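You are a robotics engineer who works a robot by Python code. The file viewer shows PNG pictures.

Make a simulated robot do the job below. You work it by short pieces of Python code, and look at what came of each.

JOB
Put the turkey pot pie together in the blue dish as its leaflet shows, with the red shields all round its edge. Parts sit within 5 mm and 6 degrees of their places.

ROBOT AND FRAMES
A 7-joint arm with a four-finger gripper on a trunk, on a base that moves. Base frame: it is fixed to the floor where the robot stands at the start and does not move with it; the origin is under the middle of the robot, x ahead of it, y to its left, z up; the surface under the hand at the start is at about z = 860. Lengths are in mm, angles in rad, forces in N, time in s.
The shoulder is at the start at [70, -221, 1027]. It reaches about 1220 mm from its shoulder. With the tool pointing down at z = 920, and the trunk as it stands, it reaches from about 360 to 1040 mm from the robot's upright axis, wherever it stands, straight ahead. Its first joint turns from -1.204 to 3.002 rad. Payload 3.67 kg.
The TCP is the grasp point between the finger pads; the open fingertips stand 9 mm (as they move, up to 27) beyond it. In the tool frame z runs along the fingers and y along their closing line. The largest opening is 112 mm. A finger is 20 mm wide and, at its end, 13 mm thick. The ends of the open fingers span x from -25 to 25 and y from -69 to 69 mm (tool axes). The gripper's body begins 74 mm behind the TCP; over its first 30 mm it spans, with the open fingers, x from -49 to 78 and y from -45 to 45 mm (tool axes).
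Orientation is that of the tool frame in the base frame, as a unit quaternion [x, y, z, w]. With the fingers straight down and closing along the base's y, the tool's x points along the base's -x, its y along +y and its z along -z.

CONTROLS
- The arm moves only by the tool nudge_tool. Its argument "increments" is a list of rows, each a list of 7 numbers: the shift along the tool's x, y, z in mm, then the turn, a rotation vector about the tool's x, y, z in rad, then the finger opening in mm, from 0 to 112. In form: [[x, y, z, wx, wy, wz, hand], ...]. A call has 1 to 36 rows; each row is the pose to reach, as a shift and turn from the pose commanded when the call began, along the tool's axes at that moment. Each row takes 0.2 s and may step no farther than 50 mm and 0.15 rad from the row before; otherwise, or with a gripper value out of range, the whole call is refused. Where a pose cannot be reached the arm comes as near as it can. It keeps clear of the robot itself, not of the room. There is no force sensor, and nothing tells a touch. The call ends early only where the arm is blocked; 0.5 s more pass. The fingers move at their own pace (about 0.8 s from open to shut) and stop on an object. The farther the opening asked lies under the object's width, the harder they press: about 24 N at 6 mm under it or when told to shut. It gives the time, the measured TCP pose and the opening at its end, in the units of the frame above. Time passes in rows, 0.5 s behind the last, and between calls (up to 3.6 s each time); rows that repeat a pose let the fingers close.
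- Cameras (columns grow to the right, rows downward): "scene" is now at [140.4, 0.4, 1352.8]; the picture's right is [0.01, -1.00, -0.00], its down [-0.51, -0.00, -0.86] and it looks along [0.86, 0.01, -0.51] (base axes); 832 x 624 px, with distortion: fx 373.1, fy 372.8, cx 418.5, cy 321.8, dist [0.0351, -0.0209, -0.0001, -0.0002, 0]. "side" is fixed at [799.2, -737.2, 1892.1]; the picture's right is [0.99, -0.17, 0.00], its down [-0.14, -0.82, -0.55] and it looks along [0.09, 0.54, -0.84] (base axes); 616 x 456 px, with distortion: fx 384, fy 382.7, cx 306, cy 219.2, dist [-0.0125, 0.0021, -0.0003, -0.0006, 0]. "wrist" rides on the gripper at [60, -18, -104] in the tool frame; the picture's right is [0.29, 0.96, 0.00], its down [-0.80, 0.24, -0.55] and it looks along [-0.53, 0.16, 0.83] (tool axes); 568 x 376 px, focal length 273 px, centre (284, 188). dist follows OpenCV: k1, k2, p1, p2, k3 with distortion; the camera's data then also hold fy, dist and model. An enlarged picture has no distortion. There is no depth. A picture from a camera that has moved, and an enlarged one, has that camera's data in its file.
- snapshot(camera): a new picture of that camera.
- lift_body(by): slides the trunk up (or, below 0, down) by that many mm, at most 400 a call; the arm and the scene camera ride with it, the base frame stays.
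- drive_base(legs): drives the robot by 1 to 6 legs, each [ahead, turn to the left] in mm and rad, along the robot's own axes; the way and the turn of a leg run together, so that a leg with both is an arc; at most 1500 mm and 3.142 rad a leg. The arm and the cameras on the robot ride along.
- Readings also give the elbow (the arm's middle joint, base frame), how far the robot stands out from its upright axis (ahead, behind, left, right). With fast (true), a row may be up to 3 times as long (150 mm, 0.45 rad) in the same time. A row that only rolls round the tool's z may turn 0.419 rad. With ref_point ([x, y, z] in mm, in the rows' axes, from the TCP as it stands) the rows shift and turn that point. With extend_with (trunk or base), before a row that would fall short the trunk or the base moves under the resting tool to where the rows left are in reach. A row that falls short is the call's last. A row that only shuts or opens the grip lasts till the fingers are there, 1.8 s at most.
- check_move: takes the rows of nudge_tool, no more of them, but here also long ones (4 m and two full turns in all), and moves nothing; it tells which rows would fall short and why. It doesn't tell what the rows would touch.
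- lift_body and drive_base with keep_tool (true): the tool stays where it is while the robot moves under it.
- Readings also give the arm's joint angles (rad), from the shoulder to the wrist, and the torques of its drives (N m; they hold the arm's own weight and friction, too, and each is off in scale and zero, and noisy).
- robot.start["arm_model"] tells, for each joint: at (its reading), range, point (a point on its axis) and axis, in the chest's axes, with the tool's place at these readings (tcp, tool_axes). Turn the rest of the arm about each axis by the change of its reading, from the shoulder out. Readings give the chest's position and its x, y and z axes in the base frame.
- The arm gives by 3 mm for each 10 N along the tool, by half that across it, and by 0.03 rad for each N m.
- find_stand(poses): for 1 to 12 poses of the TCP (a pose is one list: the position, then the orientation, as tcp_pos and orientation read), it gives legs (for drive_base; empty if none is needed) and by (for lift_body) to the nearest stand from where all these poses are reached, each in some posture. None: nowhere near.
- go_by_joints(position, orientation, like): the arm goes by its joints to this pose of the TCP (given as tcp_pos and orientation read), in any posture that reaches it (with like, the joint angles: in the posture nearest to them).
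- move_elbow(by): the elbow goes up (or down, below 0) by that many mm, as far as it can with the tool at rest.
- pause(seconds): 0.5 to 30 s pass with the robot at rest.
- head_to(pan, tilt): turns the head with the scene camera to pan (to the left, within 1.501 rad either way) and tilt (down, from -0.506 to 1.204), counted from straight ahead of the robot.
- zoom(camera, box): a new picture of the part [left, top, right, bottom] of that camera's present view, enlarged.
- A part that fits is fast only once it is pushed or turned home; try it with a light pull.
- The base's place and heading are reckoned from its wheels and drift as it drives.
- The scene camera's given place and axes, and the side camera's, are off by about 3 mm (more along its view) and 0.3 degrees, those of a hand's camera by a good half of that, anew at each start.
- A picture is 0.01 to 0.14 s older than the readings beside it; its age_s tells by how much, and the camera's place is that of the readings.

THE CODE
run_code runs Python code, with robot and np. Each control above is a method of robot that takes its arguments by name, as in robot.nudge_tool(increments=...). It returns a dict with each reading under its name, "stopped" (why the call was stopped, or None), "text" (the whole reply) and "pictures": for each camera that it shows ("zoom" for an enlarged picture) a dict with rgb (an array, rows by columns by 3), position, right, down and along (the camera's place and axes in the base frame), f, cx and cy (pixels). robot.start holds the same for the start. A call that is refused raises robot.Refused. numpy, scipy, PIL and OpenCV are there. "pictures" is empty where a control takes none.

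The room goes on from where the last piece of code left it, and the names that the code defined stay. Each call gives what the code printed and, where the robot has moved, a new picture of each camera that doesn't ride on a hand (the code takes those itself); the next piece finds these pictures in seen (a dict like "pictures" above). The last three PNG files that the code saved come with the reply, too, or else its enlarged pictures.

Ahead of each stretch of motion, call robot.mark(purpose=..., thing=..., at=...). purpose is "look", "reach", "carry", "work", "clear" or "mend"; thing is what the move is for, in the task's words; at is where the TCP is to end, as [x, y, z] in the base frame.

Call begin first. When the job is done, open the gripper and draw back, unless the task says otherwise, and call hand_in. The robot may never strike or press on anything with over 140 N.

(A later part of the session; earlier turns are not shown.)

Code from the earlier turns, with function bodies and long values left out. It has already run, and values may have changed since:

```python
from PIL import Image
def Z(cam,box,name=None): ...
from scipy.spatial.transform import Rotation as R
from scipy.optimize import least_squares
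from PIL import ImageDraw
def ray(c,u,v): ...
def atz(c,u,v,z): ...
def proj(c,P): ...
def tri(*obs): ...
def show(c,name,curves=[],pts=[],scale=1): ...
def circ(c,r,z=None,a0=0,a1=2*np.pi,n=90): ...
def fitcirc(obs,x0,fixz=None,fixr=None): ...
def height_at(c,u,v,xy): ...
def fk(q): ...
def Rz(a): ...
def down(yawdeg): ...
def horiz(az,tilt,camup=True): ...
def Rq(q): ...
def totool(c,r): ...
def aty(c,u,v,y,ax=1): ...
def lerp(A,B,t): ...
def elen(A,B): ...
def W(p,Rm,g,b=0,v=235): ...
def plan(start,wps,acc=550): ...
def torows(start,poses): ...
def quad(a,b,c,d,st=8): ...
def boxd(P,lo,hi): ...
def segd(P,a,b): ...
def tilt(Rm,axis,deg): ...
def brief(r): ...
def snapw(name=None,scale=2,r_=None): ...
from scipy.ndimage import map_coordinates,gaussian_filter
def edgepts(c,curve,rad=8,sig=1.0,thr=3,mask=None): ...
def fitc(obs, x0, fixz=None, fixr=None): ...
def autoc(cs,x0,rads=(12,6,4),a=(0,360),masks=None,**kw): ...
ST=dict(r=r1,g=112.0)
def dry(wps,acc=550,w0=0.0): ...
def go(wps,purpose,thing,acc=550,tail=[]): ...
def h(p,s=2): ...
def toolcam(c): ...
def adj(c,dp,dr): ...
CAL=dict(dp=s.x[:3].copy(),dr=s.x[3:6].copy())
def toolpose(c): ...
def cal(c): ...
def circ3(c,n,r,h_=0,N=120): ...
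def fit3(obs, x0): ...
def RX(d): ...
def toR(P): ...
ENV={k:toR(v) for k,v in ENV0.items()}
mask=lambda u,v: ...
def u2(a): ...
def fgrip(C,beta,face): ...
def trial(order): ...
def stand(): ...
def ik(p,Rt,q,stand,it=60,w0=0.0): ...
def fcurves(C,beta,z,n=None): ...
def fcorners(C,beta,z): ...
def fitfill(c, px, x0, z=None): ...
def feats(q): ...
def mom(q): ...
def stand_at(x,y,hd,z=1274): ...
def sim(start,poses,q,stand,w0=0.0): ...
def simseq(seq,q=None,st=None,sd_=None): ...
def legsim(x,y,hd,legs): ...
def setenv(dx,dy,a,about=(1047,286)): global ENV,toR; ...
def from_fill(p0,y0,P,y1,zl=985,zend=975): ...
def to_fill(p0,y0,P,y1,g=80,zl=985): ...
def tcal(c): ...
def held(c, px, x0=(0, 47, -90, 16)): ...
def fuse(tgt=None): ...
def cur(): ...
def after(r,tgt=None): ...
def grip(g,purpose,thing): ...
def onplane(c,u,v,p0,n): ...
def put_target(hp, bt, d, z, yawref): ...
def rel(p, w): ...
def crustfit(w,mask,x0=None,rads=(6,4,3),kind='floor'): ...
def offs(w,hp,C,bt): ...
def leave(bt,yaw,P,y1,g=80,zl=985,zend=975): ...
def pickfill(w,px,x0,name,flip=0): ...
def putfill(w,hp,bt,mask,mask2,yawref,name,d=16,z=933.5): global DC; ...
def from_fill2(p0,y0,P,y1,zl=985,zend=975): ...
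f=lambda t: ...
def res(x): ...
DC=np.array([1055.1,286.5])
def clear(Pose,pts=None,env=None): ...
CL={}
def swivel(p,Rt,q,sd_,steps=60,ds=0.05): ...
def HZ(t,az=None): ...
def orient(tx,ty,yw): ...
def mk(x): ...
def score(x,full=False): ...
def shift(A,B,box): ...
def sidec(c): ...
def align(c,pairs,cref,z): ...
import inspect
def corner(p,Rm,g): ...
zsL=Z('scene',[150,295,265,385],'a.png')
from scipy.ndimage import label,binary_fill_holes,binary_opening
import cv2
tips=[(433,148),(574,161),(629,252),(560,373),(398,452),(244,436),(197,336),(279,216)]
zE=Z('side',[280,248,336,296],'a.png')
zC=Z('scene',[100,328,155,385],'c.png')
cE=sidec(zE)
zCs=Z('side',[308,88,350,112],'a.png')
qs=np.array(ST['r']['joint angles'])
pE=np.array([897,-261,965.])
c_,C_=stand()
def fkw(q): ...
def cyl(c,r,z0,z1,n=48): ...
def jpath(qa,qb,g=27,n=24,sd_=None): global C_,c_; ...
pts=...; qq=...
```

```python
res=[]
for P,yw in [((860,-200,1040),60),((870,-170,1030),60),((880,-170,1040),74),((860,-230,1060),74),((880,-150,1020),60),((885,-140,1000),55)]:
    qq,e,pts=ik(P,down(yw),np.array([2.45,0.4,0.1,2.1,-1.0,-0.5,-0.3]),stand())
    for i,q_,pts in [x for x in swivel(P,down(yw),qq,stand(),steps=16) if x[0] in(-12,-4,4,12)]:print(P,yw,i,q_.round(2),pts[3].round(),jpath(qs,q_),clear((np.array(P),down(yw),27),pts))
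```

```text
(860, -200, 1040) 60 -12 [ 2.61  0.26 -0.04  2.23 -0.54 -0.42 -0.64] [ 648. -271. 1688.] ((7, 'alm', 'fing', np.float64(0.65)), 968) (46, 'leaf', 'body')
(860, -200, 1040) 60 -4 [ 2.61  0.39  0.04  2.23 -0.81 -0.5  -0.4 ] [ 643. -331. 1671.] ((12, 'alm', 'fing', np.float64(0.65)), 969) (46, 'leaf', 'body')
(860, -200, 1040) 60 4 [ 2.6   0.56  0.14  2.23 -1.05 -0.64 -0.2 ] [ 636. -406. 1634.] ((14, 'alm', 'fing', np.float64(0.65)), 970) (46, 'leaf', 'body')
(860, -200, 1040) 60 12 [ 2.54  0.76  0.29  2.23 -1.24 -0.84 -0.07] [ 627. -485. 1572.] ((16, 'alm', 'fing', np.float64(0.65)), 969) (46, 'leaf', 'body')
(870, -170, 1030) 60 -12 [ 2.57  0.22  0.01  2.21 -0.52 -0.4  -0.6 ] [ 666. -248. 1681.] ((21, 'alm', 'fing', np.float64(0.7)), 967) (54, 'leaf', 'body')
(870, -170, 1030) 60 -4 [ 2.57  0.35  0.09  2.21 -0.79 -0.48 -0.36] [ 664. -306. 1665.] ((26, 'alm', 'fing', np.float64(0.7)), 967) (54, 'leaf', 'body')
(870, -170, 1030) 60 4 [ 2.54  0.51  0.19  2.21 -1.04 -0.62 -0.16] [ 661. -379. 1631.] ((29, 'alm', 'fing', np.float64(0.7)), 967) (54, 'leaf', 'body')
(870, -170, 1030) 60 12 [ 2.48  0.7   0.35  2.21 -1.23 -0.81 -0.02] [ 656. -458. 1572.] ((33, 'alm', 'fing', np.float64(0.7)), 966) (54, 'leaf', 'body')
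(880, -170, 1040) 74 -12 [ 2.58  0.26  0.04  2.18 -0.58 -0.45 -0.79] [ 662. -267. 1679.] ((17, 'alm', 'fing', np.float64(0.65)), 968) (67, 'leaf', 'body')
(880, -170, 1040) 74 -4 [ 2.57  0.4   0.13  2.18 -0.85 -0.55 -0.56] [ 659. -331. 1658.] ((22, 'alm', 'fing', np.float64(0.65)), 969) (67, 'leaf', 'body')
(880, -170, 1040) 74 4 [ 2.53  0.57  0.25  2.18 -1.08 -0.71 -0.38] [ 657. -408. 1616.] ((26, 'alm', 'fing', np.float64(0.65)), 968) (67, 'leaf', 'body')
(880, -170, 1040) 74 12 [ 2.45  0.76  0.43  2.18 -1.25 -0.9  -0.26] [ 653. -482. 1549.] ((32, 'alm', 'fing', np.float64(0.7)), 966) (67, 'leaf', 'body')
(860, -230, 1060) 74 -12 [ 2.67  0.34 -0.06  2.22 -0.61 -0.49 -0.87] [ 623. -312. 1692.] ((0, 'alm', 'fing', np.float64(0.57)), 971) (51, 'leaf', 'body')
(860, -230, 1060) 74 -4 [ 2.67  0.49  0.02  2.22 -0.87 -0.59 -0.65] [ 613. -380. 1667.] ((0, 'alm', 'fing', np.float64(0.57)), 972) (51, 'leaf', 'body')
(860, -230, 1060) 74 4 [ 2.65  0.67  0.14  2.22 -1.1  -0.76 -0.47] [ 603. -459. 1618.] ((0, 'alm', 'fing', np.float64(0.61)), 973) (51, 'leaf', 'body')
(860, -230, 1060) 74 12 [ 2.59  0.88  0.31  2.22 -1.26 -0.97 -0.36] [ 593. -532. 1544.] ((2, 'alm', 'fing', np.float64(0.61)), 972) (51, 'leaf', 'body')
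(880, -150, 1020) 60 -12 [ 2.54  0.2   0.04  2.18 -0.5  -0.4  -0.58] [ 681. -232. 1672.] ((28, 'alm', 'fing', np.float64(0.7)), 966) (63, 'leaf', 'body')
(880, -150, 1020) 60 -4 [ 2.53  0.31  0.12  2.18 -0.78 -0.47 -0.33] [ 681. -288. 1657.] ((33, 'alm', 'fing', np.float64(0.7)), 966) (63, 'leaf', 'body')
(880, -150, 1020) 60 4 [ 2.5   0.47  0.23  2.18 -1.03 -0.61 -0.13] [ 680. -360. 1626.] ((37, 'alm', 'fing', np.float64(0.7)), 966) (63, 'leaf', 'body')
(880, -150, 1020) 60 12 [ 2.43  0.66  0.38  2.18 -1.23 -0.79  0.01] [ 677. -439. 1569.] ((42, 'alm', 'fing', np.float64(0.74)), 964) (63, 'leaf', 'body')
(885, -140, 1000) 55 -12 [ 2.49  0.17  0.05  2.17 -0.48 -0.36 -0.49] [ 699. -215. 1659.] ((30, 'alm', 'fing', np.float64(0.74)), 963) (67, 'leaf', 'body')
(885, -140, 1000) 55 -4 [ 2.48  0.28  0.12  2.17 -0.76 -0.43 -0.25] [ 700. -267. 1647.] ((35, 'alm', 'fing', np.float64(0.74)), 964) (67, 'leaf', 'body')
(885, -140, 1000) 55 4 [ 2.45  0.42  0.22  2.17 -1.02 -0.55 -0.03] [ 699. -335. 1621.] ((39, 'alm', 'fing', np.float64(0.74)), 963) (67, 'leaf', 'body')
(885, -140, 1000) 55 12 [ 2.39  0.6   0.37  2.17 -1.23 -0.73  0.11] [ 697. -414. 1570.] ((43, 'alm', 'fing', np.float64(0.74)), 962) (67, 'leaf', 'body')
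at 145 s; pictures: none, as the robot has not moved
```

```python
P=np.array([885,-140,1000.]);Rt=down(55)
qq,e,pts=ik(P,Rt,np.array([2.44,0.47,0.26,2.17,-1.08,-0.6,0.0]),stand());print(qq,jpath(qs,qq))
robot.mark(purpose='reach',thing='red shield',at=[898,-256,950])
r=robot.go_by_joints(position=[float(x) for x in P],orientation=[float(x) for x in R.from_matrix(Rt).as_quat()],like=[float(x) for x in qq])
after(r,(P,Rt,27));print(r['chest position'])
if r['stopped'] is None and abs(np.array(r['joint angles'])-qq).max()<0.4:
    wps=[W((898,-250,985),down(74),30,40),W((898,-256,945),down(74),30)]
    q_,s_,o_=simseq([('toE',wps)])
    if o_[0]['clear'][0]>15 and o_[0]['err']<1:
        r=go(wps,'reach','red shield')
w=snapw('c.png')
```

```text
[ 2.44  0.47  0.25  2.17 -1.08 -0.6   0.01] ((40, 'alm', 'fing', np.float64(0.74)), 963)
t=148.3 stop=None tcp=[ 886.  -140.6 1000. ] gap=26.7 q=[2.442, 0.461, 0.248, 2.166, -1.075, -0.586, 0.01] elbow=[697.1, -352.9, 1607.3] lean=0.0003 err=[ 1.  -0.6  0. ] [1.2  0.56 0.75] rot=[ 0.21 -0.15 -0.08]
[265.8, 58.8, 1274.3]
toE [ 2.39  0.68  0.14  2.09 -1.24 -0.62 -0.44] n 5 err 0.0 (28, 'E', 'fing', 4) mar 0.35 4 dq 0.19 [ 682. -452. 1549.] mom 23.5 23.5
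t=149.7 stop=None tcp=[ 897.9 -256.8  945.2] gap=30.0 q=[2.393, 0.67, 0.143, 2.091, -1.218, -0.623, -0.449] elbow=[679.8, -449.3, 1549.3] lean=0.0004 err=[-0.1 -0.8  0.2] [1.59 0.04 0.13] rot=[ 0.14  0.39 -0.1 ]
at 150 s; pictures: scene, side, c.png
```

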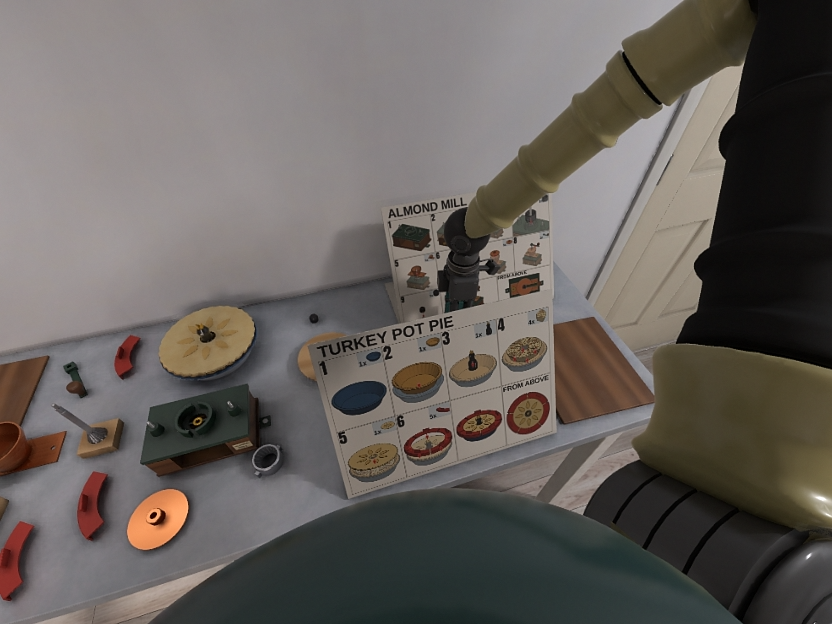

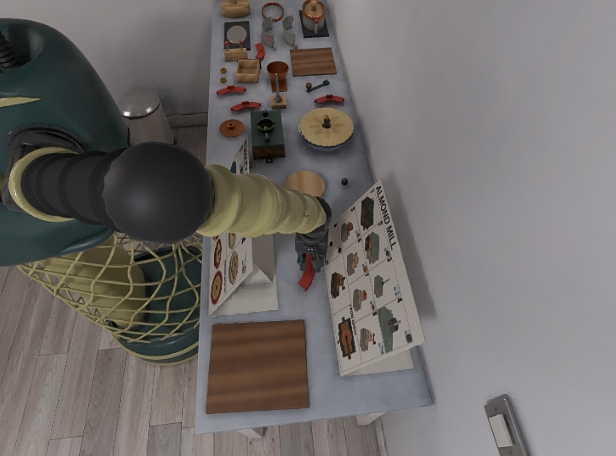

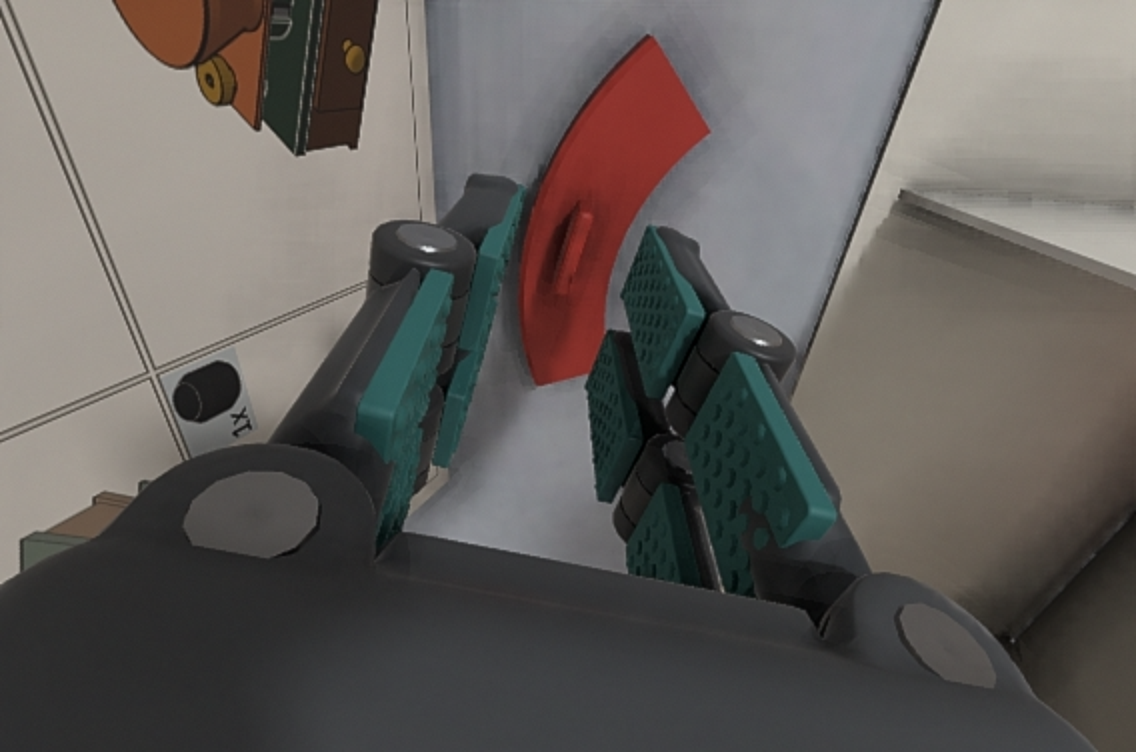

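```python
def ZW(box,name=None):
    s=robot.zoom(camera='wrist',box=box);z=s['pictures']['zoom'];z['read']={k:v for k,v in s.items() if k not in('pictures','text')}
    if name:Image.fromarray(z['rgb']).save(name)
    return z
wE=w
z1=ZW([250,10,370,130],'a.png');z2=ZW([235,90,345,200],'b.png')
print(z1['rgb'].shape,z1['position'],wE['position'],z1['f'],z1['cx'],z1['cy'],z1['along'],wE['along'])
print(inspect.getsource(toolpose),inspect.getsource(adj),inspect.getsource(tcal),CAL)
for nm,(u,v,z) in dict(out1=(651,35,875),in1=(711,131,875),out2=(536,386,875),tab1=(587,213,890),tab2=(564,292,890)).items():print(nm,atz(cal(wE),*h((u,v)),z))
```

```text
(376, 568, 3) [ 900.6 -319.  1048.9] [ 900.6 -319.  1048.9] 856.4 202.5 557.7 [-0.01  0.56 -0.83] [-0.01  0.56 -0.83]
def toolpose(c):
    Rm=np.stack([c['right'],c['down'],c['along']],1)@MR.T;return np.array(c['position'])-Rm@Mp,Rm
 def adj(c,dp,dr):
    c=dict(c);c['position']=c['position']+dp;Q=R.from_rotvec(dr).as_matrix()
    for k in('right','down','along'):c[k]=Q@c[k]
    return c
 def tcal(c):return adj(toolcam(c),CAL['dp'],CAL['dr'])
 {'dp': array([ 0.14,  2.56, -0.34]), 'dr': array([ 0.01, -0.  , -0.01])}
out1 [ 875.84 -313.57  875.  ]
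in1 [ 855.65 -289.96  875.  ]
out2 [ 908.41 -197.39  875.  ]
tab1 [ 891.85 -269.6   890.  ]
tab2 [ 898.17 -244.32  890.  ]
at 150 s; pictures: a.png, b.png
```

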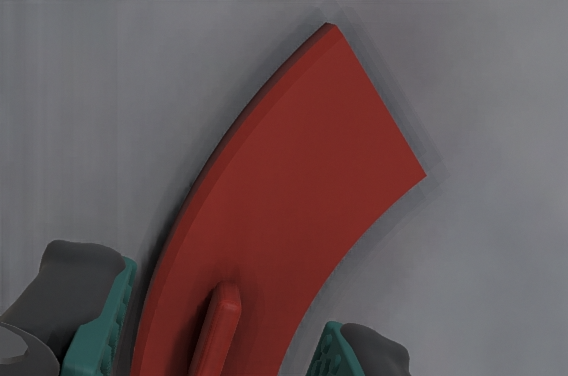

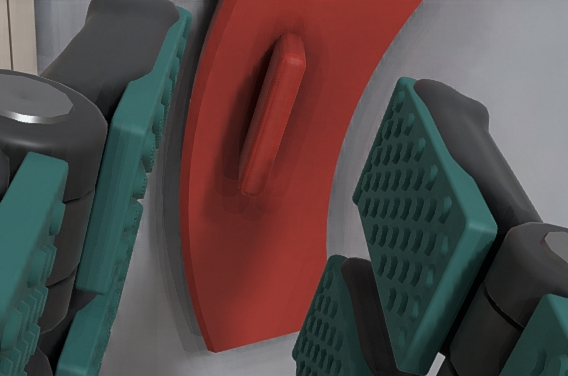

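```python
from scipy.spatial import cKDTree
from scipy.ndimage import binary_erosion,binary_dilation
SH=dict(Ri=75.3,Ro=104.7,al=34.7,t=3.0,H=15.0,c=2.5,cz=1.0,w=2.6)
def shedges(S):
    V=np.array([(S['Ri'],-S['t']),(S['Ri'],0),(S['Ro']-S['c'],0),(S['Ro'],-S['cz']),(S['Ro'],-S['H']),(S['Ro']-S['w'],-S['H']),(S['Ro']-S['w'],-S['t'])])
    n=len(V);N=[]
    for i in range(n):
        d=V[(i+1)%n]-V[i];N.append(np.array([-d[1],d[0]])/np.linalg.norm(d))
    al=np.radians(S['al']);a=np.linspace(-al,al,140);P=[];N1=[];N2=[];T=[]
    def sw(v,a):return np.stack([v[0]*np.cos(a),v[0]*np.sin(a),v[1]+0*a],1)
    for i in range(n-1):
        P.append(sw(V[i],a));N1.append(sw(N[i-1],a));N2.append(sw(N[i],a));T.append(np.stack([-np.sin(a),np.cos(a),0*a],1))
    for sg in(1,-1):
        for i in range(n):
            A,B=V[i],V[(i+1)%n];m=max(3,int(np.linalg.norm(B-A)*1.5));tt=np.linspace(0,1,m)[:,None];aa=np.array([sg*al])
            a3,b3=sw(A,aa),sw(B,aa);P.append(a3+(b3-a3)*tt);N1.append(np.repeat(sw(N[i],aa),m,0));N2.append(np.tile(sg*np.array([-np.sin(sg*al),np.cos(al),0]),(m,1)));T.append(np.repeat((b3-a3)/np.linalg.norm(b3-a3),m,0))
    return [np.concatenate(x) for x in(P,N1,N2,T)]
def shpose(x):
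    # x: tab foot (x,y,z), outward azimuth deg, optional tilts deg (about local x, local y)
    Rm=Rz(np.radians(x[3]))
    if len(x)>4:Rm=Rm@R.from_rotvec(np.radians([x[4],x[5],0])).as_matrix()
    return np.array(x[:3],float)-Rm@[90,0,0],Rm
def shsil(c,x,S=None,Ed=None):
    P,N1,N2,T=Ed or shedges(S or SH);o,Rm=shpose(x);v=(np.array(c['position'])-o)@Rm-P
    k=((v*N1).sum(1)>0)!=((v*N2).sum(1)>0);Pw=P[k]@Rm.T+o;q=proj(c,Pw);t=proj(c,Pw+0.1*T[k]@Rm.T)-q;t/=np.linalg.norm(t,axis=1)[:,None]+1e-9
    return q,t,np.linalg.norm(v[k],axis=1)/c['f'],Pw
def redpts(c,dark=62,step=2,mask=None):
    a=c['rgb'].astype(float);a=np.stack([gaussian_filter(a[...,k],0.7) for k in range(3)],-1)
    M=(a[...,0]>1.9*a[...,1])&(a[...,0]>1.9*a[...,2])&(a[...,0]>35)&(a[...,1]<1.5*a[...,2]+6);M=binary_opening(M,iterations=1)
    sm=gaussian_filter(M.astype(float),1.5);gy,gx=np.gradient(sm);out=[]
    for cn in cv2.findContours(M.astype(np.uint8),cv2.RETR_EXTERNAL,cv2.CHAIN_APPROX_NONE)[0]:
        if len(cn)<30:continue
        for u,v in cn[::step,0,:]:
            n=-np.array([gx[v,u],gy[v,u]]);n/=np.linalg.norm(n)+1e-9;s=np.arange(-4,5.01,.25);Q=np.array([u,v])+s[:,None]*n
            if Q.min()<1 or Q[:,0].max()>a.shape[1]-2 or Q[:,1].max()>a.shape[0]-2:continue
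            if mask and not mask(u,v):continue
            pr=np.stack([map_coordinates(a[...,k],[Q[:,1],Q[:,0]],order=1) for k in range(3)],1);i_,o_=pr[0],pr[-1]
            if o_[1]>1.25*o_[0] or o_[1]<dark:continue
            f=(pr[:,1]-i_[1])/(o_[1]-i_[1]+1e-9);j=np.argmax(f>0.5)
            if j>0:out.append(Q[j-1]+(Q[j]-Q[j-1])*(0.5-f[j-1])/(f[j]-f[j-1]))
    return np.array(out)
def shres(obs,x,Ed,gate):
    out=[]
    for c,pts in obs:
        q,t,sc,_=shsil(c,x,Ed=Ed);d,j=cKDTree(q).query(pts);e=pts-q[j];r=np.abs(e[:,0]*t[j,1]-e[:,1]*t[j,0])*sc[j];al=np.abs((e*t[j]).sum(1))*sc[j]
        out.append(np.minimum(np.hypot(r,np.maximum(al-0.6,0)),gate))
    return np.concatenate(out)
def shfit(obs,x0,free=(0,1,3),dims=(),gates=(12,4,1.5)):
    x0=np.array(x0,float);free=list(free);S=dict(SH);Ed0=shedges(S);p=np.r_[x0[free],[S[k] for k in dims]]
    def un(p):
        x=x0.copy();x[free]=p[:len(free)];S2=dict(SH);S2.update(zip(dims,p[len(free):]));return x,S2
    for g in gates:
        def res(p):
            x,S2=un(p);return shres(obs,x,shedges(S2) if dims else Ed0,g)
        pb=p.copy();s=least_squares(lambda d:res(pb+d-1),np.ones(len(p)),loss='soft_l1',f_scale=g/6,diff_step=0.01);p=pb+s.x-1
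    x,S2=un(p);inl=s.fun<gates[-1]*0.99
    return x,{k:round(float(S2[k]),2) for k in dims},round(float(np.sqrt(np.mean(s.fun[inl]**2))),2),int(inl.sum()),len(inl)
def shshow(c,xs,name,pts=None,scale=2):
    im=Image.fromarray(c['rgb']).convert('RGB').resize((c['rgb'].shape[1]*scale,c['rgb'].shape[0]*scale),Image.BICUBIC);d=ImageDraw.Draw(im)
    if pts is not None:
        for u,v in (pts+.5)*scale-.5:d.point((u,v),fill=(0,255,255))
    for x in xs:
        for u,v in (shsil(c,x)[0]+.5)*scale-.5:d.ellipse((u-.6,v-.6,u+.6,v+.6),fill=(0,255,0))
    im.save(name)
def ZWc(box,name=None):
    # calibrated close-up of the wrist camera; pose is that of the last wrist picture
    return cal(ZW(box,name))
obs=[(cal(z),redpts(z)) for z in(z1,z2)]
print(shfit(obs,[895,-257,875,-16]))
print(shfit(obs,[895,-257,875,-16],dims=('Ri','Ro','al')))
print(shfit([(cE,redpts(cE))],[898,-256,875,-16],dims=('Ri','Ro','al')))
print(shfit([(zC,redpts(zC))],[1112,475,875,85],dims=('Ri','Ro','al','t','H')))
xE=shfit(obs,[895,-257,875,-16])[0]
shshow(obs[0][0],[xE],'a.png',obs[0][1]);shshow(obs[1][0],[xE],'b.png',obs[1][1])
```

```text
(array([ 894.42, -256.05,  875.  ,  -16.27]), {}, 0.41, 370, 377)
(array([ 893.79, -255.53,  875.  ,  -16.01]), {'Ri': 76.04, 'Ro': 106.76, 'al': 34.69}, 0.05, 377, 377)
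(array([ 897.1 , -254.56,  875.  ,  -16.46]), {'Ri': 75.36, 'Ro': 106.11, 'al': 34.85}, 0.1, 234, 234)
(array([1111.01,  473.97,  875.  ,   85.42]), {'Ri': 77.18, 'Ro': 106.76, 'al': 35.09, 't': 3.15, 'H': 13.28}, 0.23, 304, 326)
at 150 s; pictures: a.png, b.png
```

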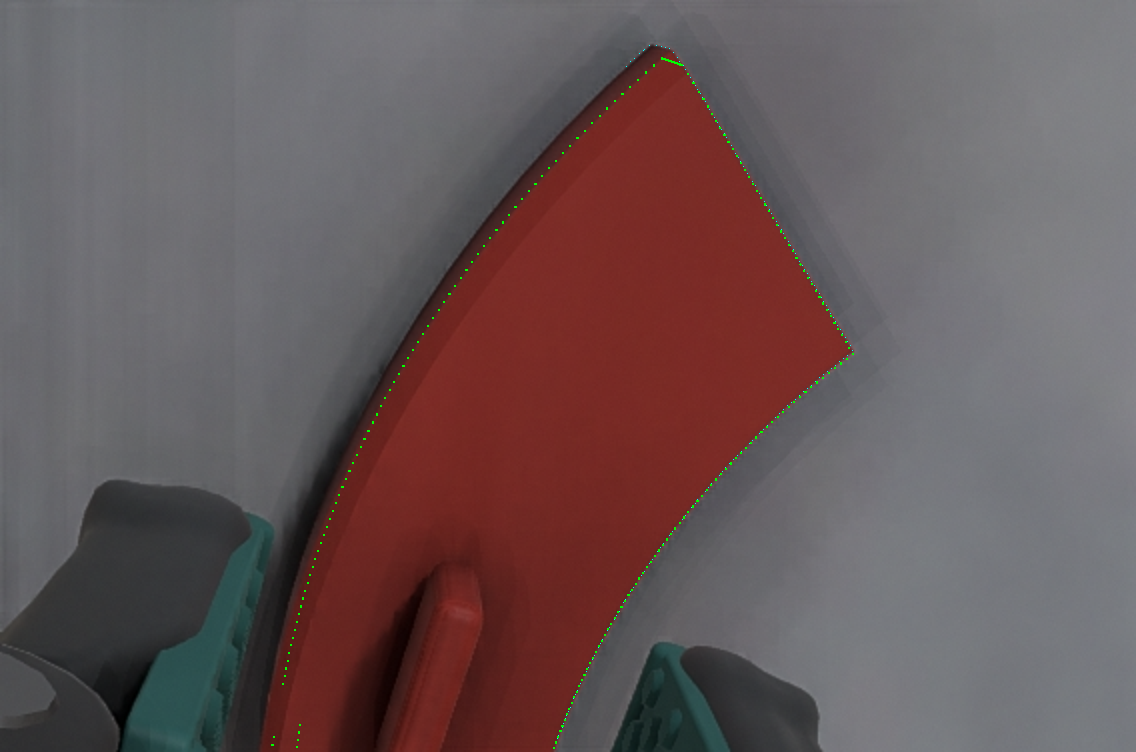

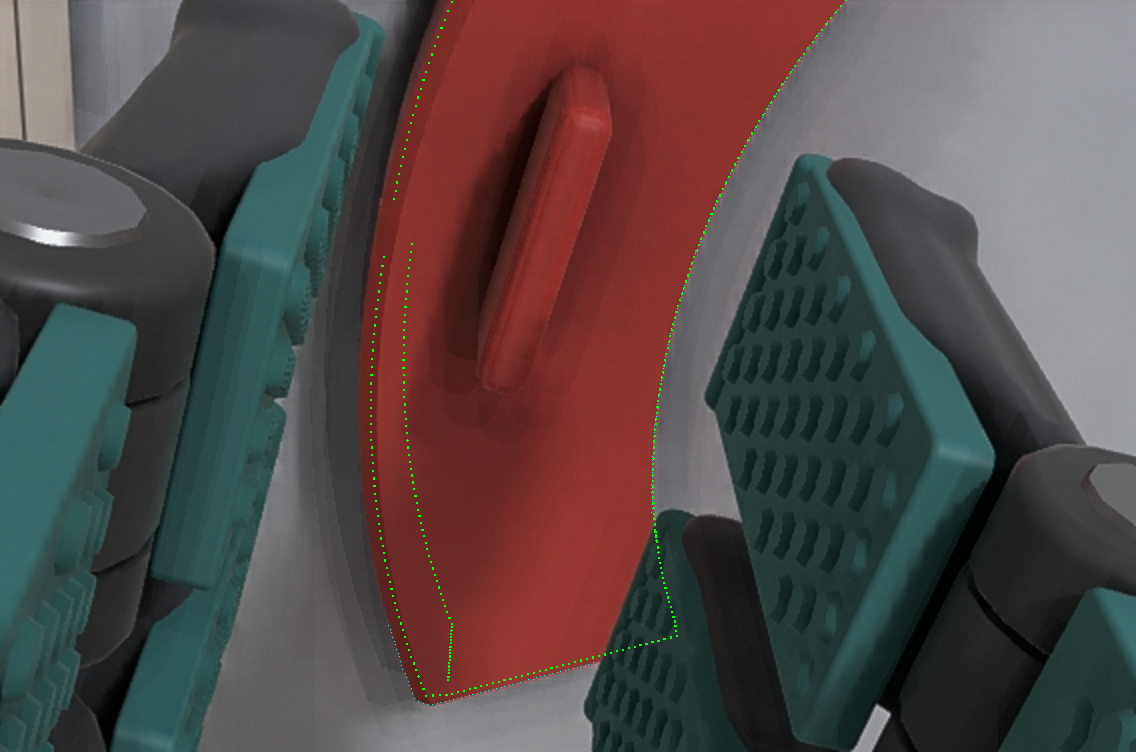

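```python
SH.update(Ri=76.0,Ro=106.7,al=34.75,t=3.0,H=14.0,w=3.0)
obs=[(cal(z),redpts(z,dark=45)) for z in(z1,z2)]
for fr in[(0,1,3),(0,1,2,3),(0,1,2,3,4,5)]:print(shfit(obs,[894,-256,875,-16,0,0],free=fr))
xE=shfit(obs,[894,-256,875,-16])[0];o,Rm=shpose(xE)
c2=cal(z2)
for nm,(u,v,z) in dict(nl=(570,112,889),nr=(611,122,889),fl=(484,385,889),fr=(520,392,889),basenear=(582,65,875)).items():print(nm,(atz(c2,u/2,v/2,z)-o)@Rm)
xs=shfit([(cE,redpts(cE))],[898,-256,875,-16])[0];o2,Rm2=shpose(xs)
for u,v in[(325,155),(316,234)]:print((atz(cE,u,v,890)-o2)@Rm2)
xC=shfit([(zC,redpts(zC))],[1112,475,875,85])[0];o2,Rm2=shpose(xC);print(xC)
for u,v,z in[(334,206,890),(306,301,890),(356,338,875),(382,244,875)]:print((atz(zC,u,v,z)-o2)@Rm2)
print(cur(),toolpose(z1)[0])
```

```text
(array([ 893.88, -255.52,  875.  ,  -16.01,    0.  ,    0.  ]), {}, 0.13, 477, 477)
(array([ 893.88, -255.53,  875.03,  -16.  ,    0.  ,    0.  ]), {}, 0.13, 477, 477)
(array([ 894.02, -255.58,  875.78,  -15.77,   -0.89,    0.05]), {}, 0.11, 477, 477)
nl [ 93.44 -13.23  14.  ]
nr [ 89.8  -13.45  14.  ]
fl [93.26 13.53 14.  ]
fr [89.83 13.22 14.  ]
basenear [ 92.15 -13.66   0.  ]
[91.94 12.16 15.  ]
[ 92.05 -14.56  15.  ]
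[1111.56  474.    875.     85.07]
[ 91.74 -12.59  15.  ]
[91.89 12.66 15.  ]
[90.97 11.28  0.  ]
[ 90.93 -13.91   0.  ]
(array([ 898.5 , -256.25,  945.11]), array([[-0.28, -0.96, -0.  ],
       [-0.96,  0.28,  0.  ],
       [-0.  ,  0.  , -1.  ]]), np.float64(30.0)) [ 899.59 -255.96  945.13]
at 150 s; pictures: none, as the robot has not moved
```

```python
RT=91.6
def U(a):return np.array([np.cos(np.radians(a)),np.sin(np.radians(a)),0.])
def leanR(yaw,l):
    # hand's body leans by l degrees toward the camera side (tool +x)
    return down(yaw)@R.from_rotvec([0,-np.radians(l),0]).as_matrix()
print(leanR(0,10)[:,2],down(0)[:,0])
DC3=np.array([1055,287,0.])
wl=ENV['wall'];print(len(wl),wl.min(0),wl.max(0))
for th,yw in[(318.5,48.5),(30.5,-59.5)]:
    for l in(0,5,8):
        p=DC3+(RT+1)*U(th)+[0,0,948];Rm=leanR(yw,l)
        qq,e,pts=ik(p,Rm,np.array([2.2,0.0,0.3,1.5,-0.4,-0.6,0.0]),stand());clear((p,Rm,20),pts);print(th,l,p.round(),CL['wall'],CL['alm'],qq.round(2),round(e,1))
zw=Z('side',[335,95,395,185],'a.png');cw=sidec(zw)
zw2=Z('scene',[120,280,330,360],'b.png')
```

```text
[ 0.17  0.   -0.98] [-1.  0.  0.]
3828 [1135.07 -700.91  860.  ] [1233.57  998.64 1700.  ]
318.5 0 [1124.  226.  948.] (10, 'fore') (285, 'fore') [ 2.   -0.18  0.43  1.2  -0.42 -0.86 -0.14] 0.0
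318.5 5 [1124.  226.  948.] (15, 'body') (276, 'fore') [ 2.03 -0.15  0.44  1.27 -0.43 -0.74 -0.14] 0.0
318.5 8 [1124.  226.  948.] (18, 'body') (271, 'fore') [ 2.04 -0.14  0.44  1.31 -0.44 -0.67 -0.13] 0.0
30.5 0 [1135.  334.  948.] (5, 'fore') (372, 'fore') [ 1.93 -0.4   0.28  0.92 -0.15 -0.98  1.67] 0.0
30.5 5 [1135.  334.  948.] (13, 'body') (380, 'fore') [ 1.92 -0.4   0.33  0.92 -0.32 -1.01  1.77] 0.0
30.5 8 [1135.  334.  948.] (14, 'body') (383, 'fore') [ 1.91 -0.4   0.36  0.91 -0.41 -1.02  1.83] 0.0
at 150 s; pictures: a.png, b.png
```

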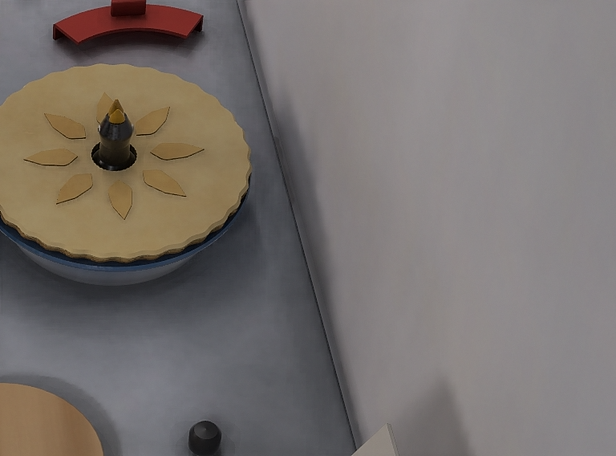

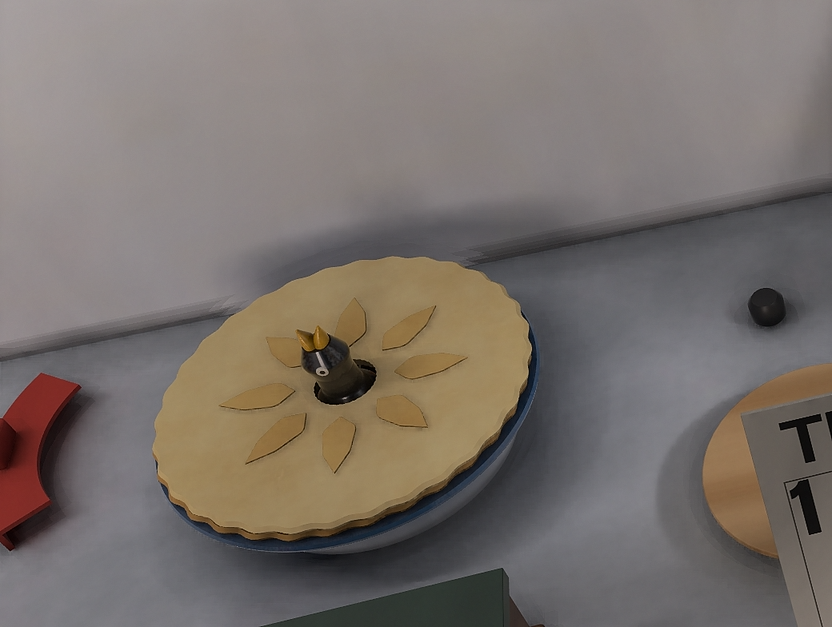

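```python
def tabpos(x):o,Rm=shpose(x);return o+Rm@[RT,0,0]
LE=5;yw=xE[3]+90
Rg=leanR(yw,LE);tb=tabpos(xE);pg=tb+U(yw+180)*20*np.sin(np.radians(LE));pg[2]=875+1.2+27*np.cos(np.radians(LE))+25*np.sin(np.radians(LE))
pg=rel(pg,z1);print(pg)
wps=[W(pg+[0,0,20],Rg,22,10,v=120),W(pg,Rg,22,v=70)]
r=go(wps,'reach','red shield',tail=[0])
w=snapw('c.png');z1=ZW([240,0,400,160],'a.png')
```

```text
[ 893.85 -257.93  905.26]
t=151.4 stop=None tcp=[ 892.9 -257.5  904.8] gap=5.2 q=[2.332, 0.714, 0.131, 2.089, -1.274, -0.517, -0.442] elbow=[690.8, -470.9, 1520.0] lean=0.0007 err=[-0.95  0.43 -0.46] [-0.36  0.85  0.92] rot=[-0.22  0.25 -0.09]
at 151 s; pictures: scene, side, c.png, a.png
```

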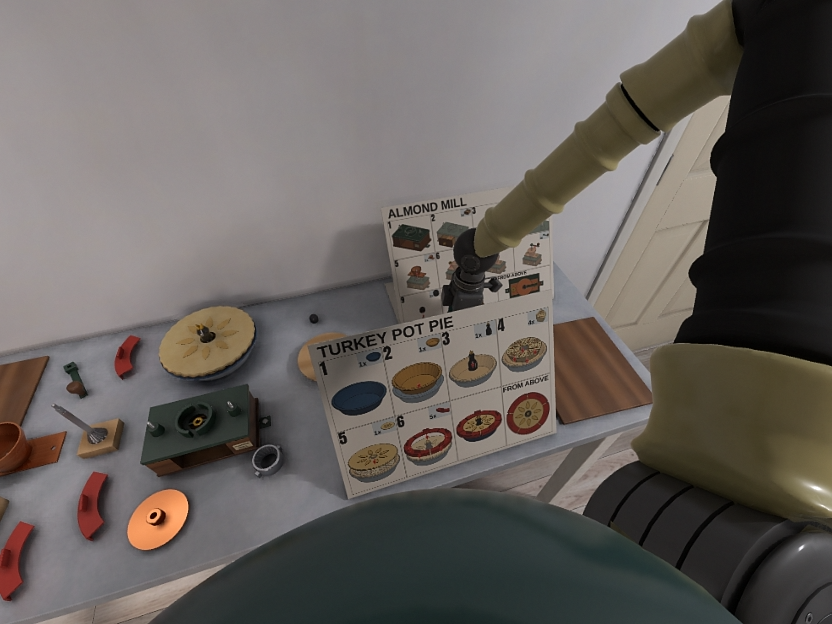

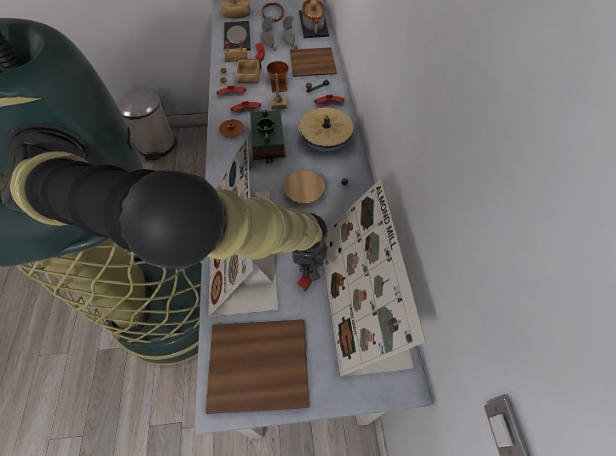

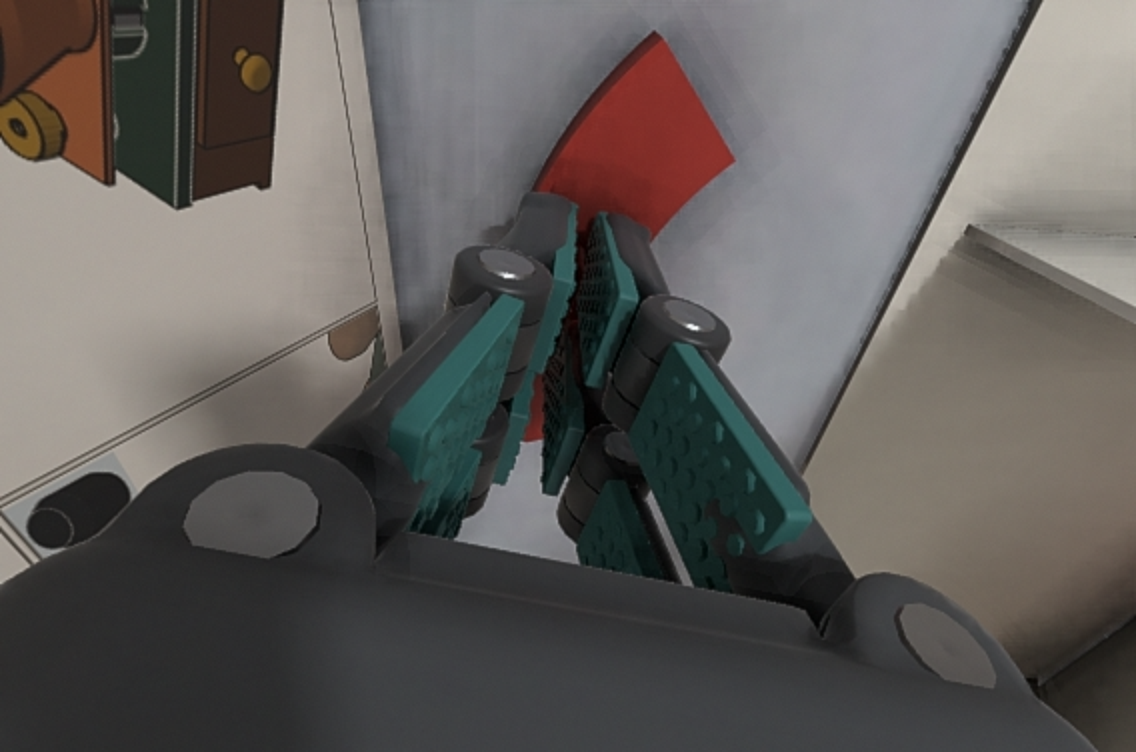

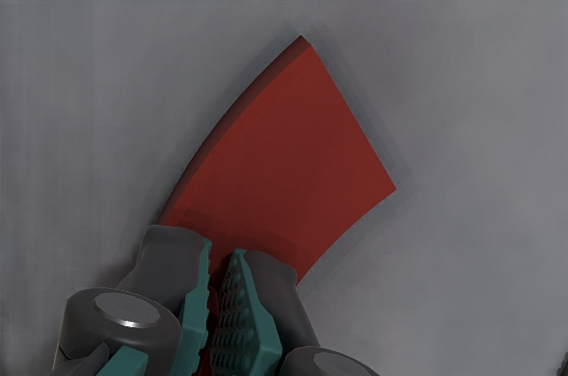

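```python
def inhand(z,x0,free=(0,1,3),mask=None):
    c=cal(z);pts=redpts(c,dark=45,mask=mask);f=shfit([(c,pts)],x0,free=free);p,Rm=toolpose(z);o,Rs=shpose(f[0])
    return f,(Rm.T@(o-p),Rm.T@Rs)
fE,HE=inhand(z1,xE,mask=lambda u,v:v<222 or (u>305 and v<280));print(fE,HE[0]+HE[1]@[RT,0,0],np.degrees(R.from_matrix(HE[1]).as_euler('zyx')))
def placepose(H,dc,th,dr=0,z=920):
    Rs=Rz(np.radians(th));o=np.array([dc[0],dc[1],z])+dr*U(th);Rm=Rs@H[1].T;return o-Rm@H[0],Rm
SHP=shedges(SH)[0][::6]
def shclear(ps,H,skip=()):
    out={}
    for k,E in ENV.items():
        if k in skip:continue
        T=cKDTree(E);out[k]=min((round(T.query(P[0]+(H[0]+SHP@H[1].T)@P[1].T)[0].min()),i) for i,P in enumerate(ps))
    return sorted(out.items(),key=lambda t:t[1])[:4]
ENV.pop('E',None)
pp,Rp=placepose(HE,DC,318.5,0.5);print(pp)
p0,R0,_=cur()
wps=[W(p0+[-1,0,70],R0,0,45),W((935,-60,990),leanR(64,5),0,120),W(pp+[-5,-5,42],Rp,0,(50,20)),W(pp+[0,0,19],Rp,0,v=120)]
q_,s_,o_=simseq([('carry',wps)]);print(shclear(plan(cur(),wps),HE,skip=('table',)))
```

```text
(array([ 892.21, -255.47,  875.  ,  -15.78]), {}, 0.25, 191, 191) [ 1.4   0.03 31.18] [  90.31   -4.79 -179.94]
[1123.32  224.53  951.18]
carry [ 1.98 -0.02  0.65  1.28 -0.75 -0.86  0.05] n 15 err 0.0 (16, 'wall', 'body', 14) mar 0.38 2 dq 0.12 [ 838.  -87. 1453.] mom 25.4 -13.9
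[('pie', (9, 14)), ('wall', (30, 14)), ('alm', (37, 0)), ('stand', (56, 5))]
at 151 s; pictures: none, as the robot has not moved
```

```python
r=go(wps,'carry','red shield')
w=snapw('c.png');z1=ZW([240,0,400,160],'a.png');zs=Z('scene',[150,280,280,385],'b.png')
```

```text
t=154.9 stop=None tcp=[1121.1  223.3  972. ] gap=5.2 q=[1.983, -0.021, 0.646, 1.285, -0.747, -0.853, 0.049] elbow=[835.6, -85.3, 1455.6] lean=0.0002 err=[-2.22 -1.23  1.82] [-1.41 -0.72  1.53] rot=[-0.1   0.07  0.01]
at 155 s; pictures: scene, side, c.png, a.png, b.png
```

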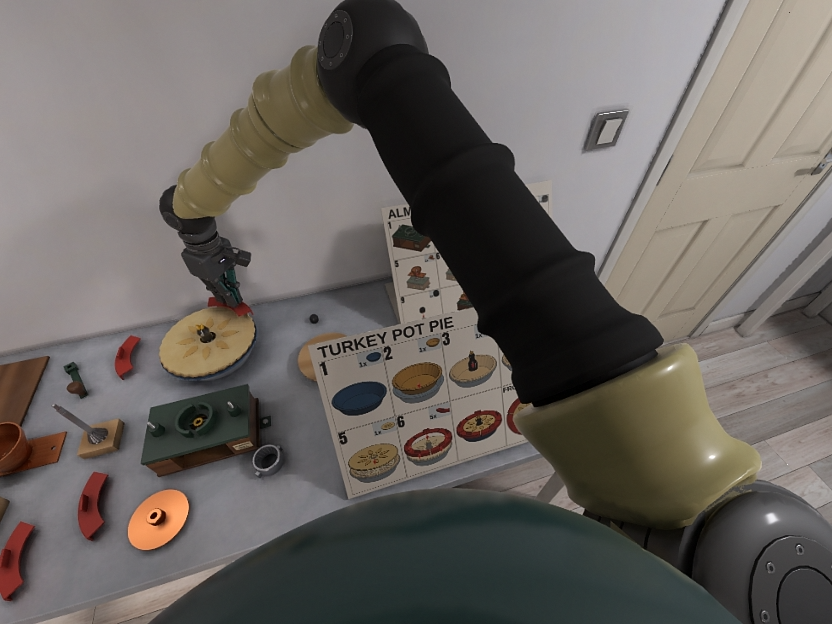

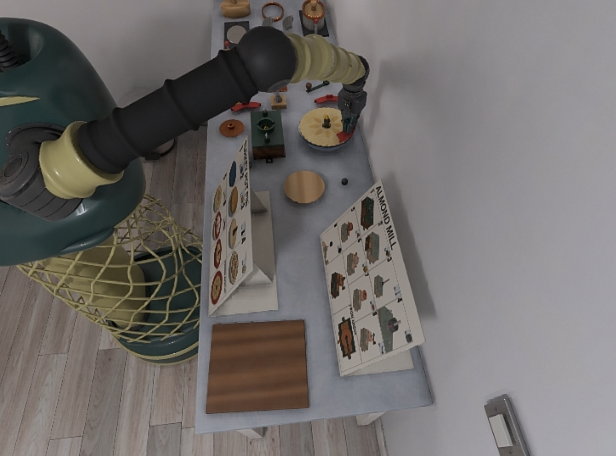

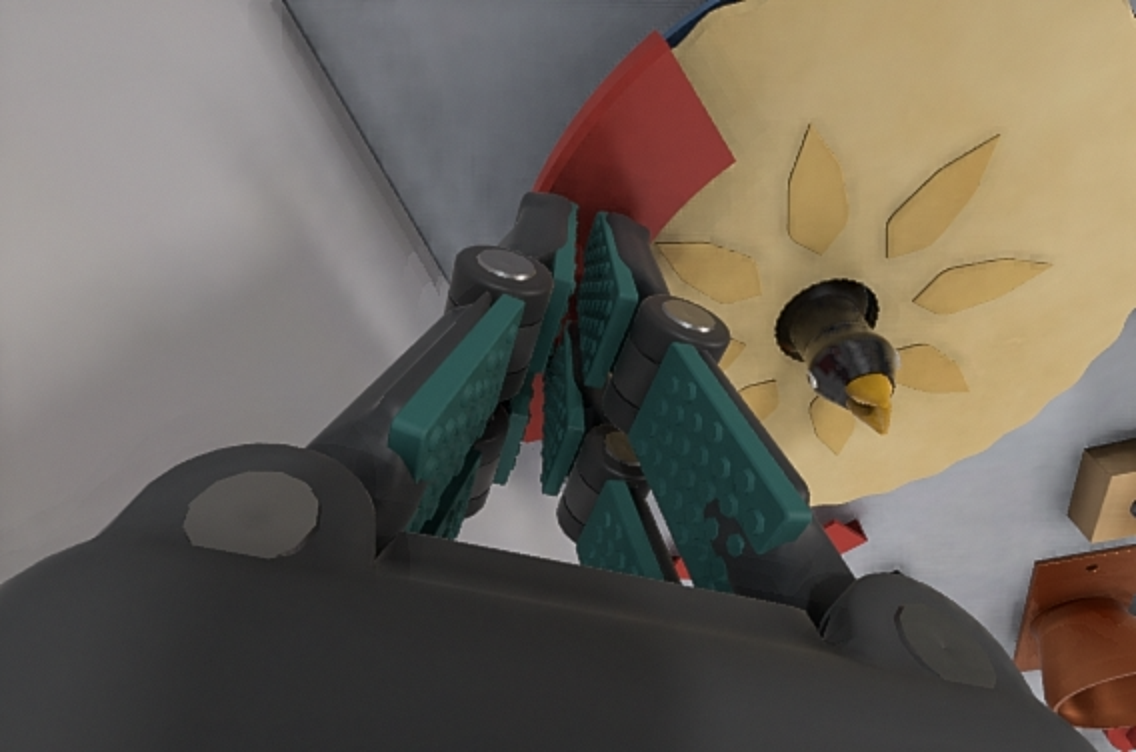

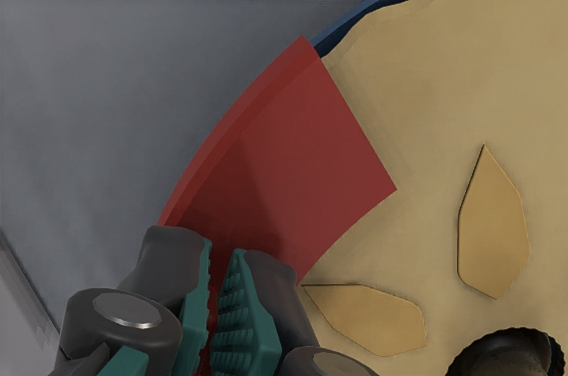

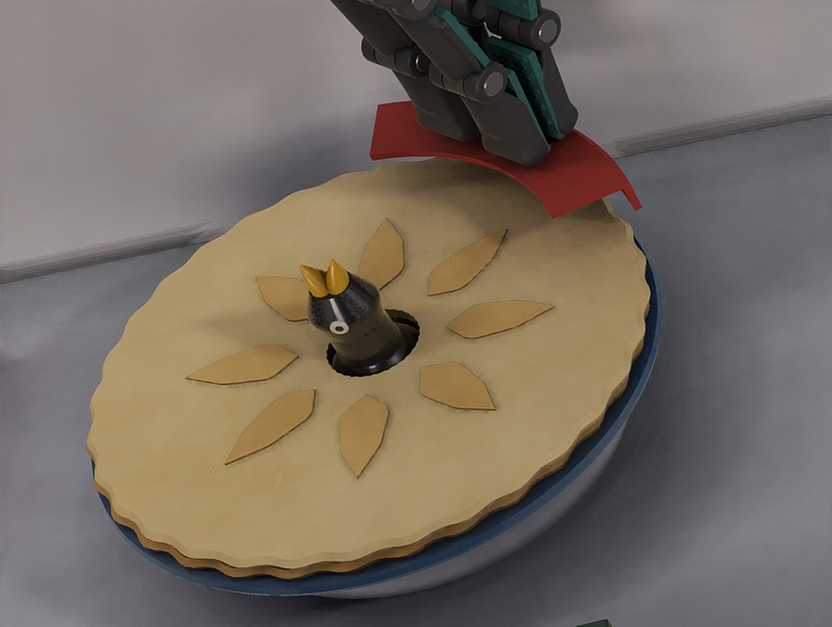

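```python
zl=ZW([320,50,540,240]);Image.fromarray(zl['rgb']).resize((1136,752),Image.BICUBIC).save('a.png')
zd=Z('side',[294,100,360,156],'b.png')
tipsW=[(657,242),(810,124),(1000,134),(1051,265),(968,392),(836,454)]
def lidfit(c,tips,x0,rad=65.3,fixz=None):
    P=np.array([atz(c,u,v,x0[2]) for u,v in tips]);k=np.round((np.degrees(np.arctan2(P[:,1]-x0[1],P[:,0]-x0[0]))-x0[3])/45)
    def res(x):
        z=x[2] if fixz is None else fixz
        return (proj(c,np.array([[x[0],x[1],z]+rad*U(x[3]+45*i) for i in k]))-np.array(tips)).ravel()
    s=least_squares(res,np.array(x0,float));return s.x.round(2),np.abs(s.fun).max().round(2)
print(lidfit(cal(w),[h(t) for t in tipsW],[1055,286,918,84.3]),lidfit(cal(w),[h(t) for t in tipsW],[1055,286,918,84.3],fixz=918))
p,Rm=toolpose(w);print(p,'shield centre',p+Rm@HE[0],'tab',p+Rm@(HE[0]+HE[1]@[RT,0,0]))
print(lidfit(zsL,tips,[1055,280,918,84.3],fixz=918))
```

```text
(array([1054.89,  285.1 ,  914.65,   84.8 ]), np.float64(0.63)) (array([1056.08,  283.24,  918.  ,   84.77]), np.float64(2.74))
[1121.9   223.81  971.72] shield centre [1054.08  285.36  940.28] tab [1122.71  224.69  940.53]
(array([1054.53,  279.95,  918.09,   84.31]), np.float64(1.18))
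at 155 s; pictures: a.png, b.png
```

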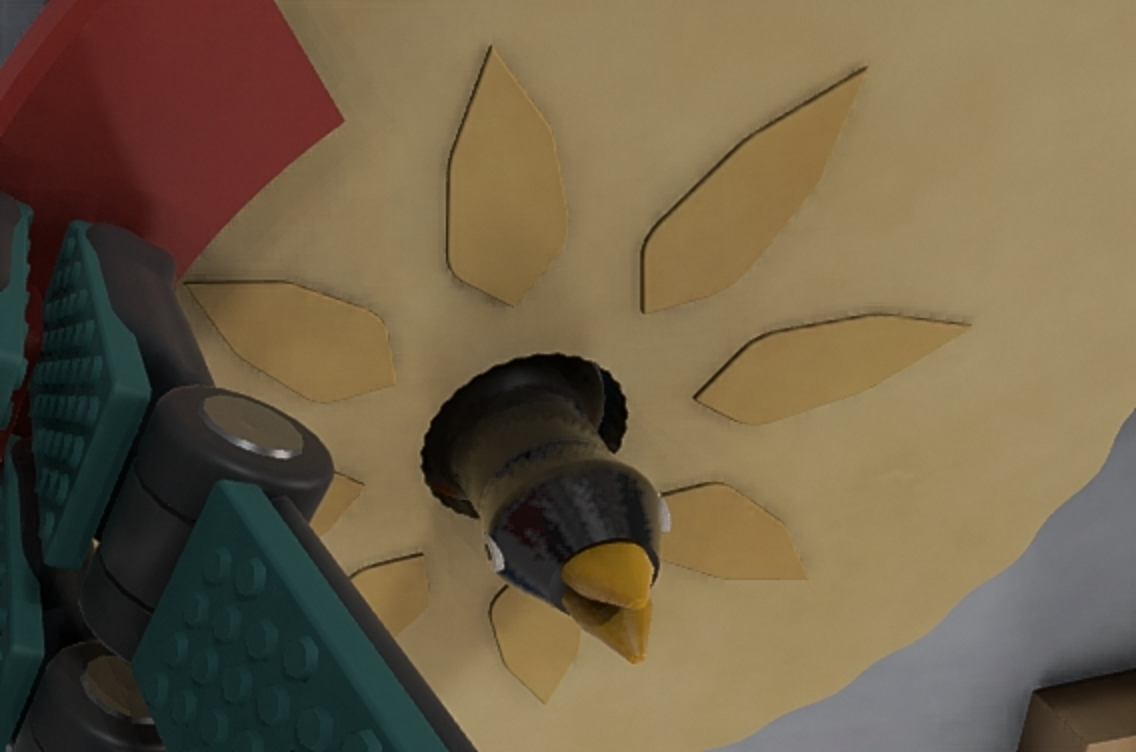

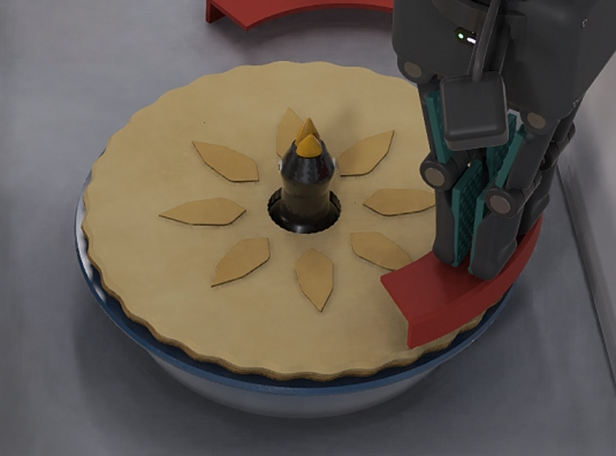

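```python
sd=sidec(zd)
a=tri((zs,551,215),(sd,381,277));print('corner',a)
for s_,d_ in[((554,307),(320,311)),((495,410),(211,286)),((358,477),(160,215)),((226,464),(192,141))]:print(tri((zs,*s_),(sd,*d_)))
p,Rm=toolpose(w)
for sg in(1,-1):print(p+Rm@(HE[0]+HE[1]@(76*U(sg*34.75))))
# lid against dish, in the side picture
print(lidfit(sd,[(320,311),(211,286),(160,215),(192,141),(394,129)],[1057,284,919,84.5],fixz=919))
dish=np.array([(75,232),(80,272),(100,311),(140,349),(200,378),(270,393),(340,392),(400,379),(450,355),(490,322),(512,292)],float)
for z in(903,905):print(fitc([(sd,dish)],[1057,285,z,101],fixz=z))
zl2=cal(zl);tl=np.array([(185,283),(491,45),(868,66),(971,324),(807,579),(544,703)])/2-0.25
for rad in(65.3,65,64.5):print(lidfit(zl2,tl,[1055,286,918,84.3],rad=rad),toolpose(zl)[0])
```

```text
corner (array([1074.5 ,  208.65,  942.23]), [2.5, 2.5])
(array([1050.89,  217.52,  917.63]), [2.5, 2.5])
(array([1007.09,  241.09,  917.43]), [2.3, 2.3])
(array([992.93, 288.42, 917.65]), [2.3, 2.3])
(array([1015.67,  332.4 ,  918.29]), [2.2, 2.2])
[1129.57  276.46  940.43]
[1072.17  211.54  940.47]
(array([1058.67,  284.14,  916.22,   84.67]), np.float64(1.18))
(array([1056.47,  286.23,  903.  ,  101.33]), 0.31, 11)
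(array([1055.96,  284.16,  905.  ,  101.12]), 0.31, 11)
(array([1055.03,  284.59,  915.73,   85.  ]), np.float64(1.26)) [1121.9   223.81  971.72]
(array([1055.18,  284.02,  916.44,   85.  ]), np.float64(1.26)) [1121.9   223.81  971.72]
(array([1055.43,  283.09,  917.62,   85.  ]), np.float64(1.26)) [1121.9   223.81  971.72]
at 155 s; pictures: none, as the robot has not moved
```

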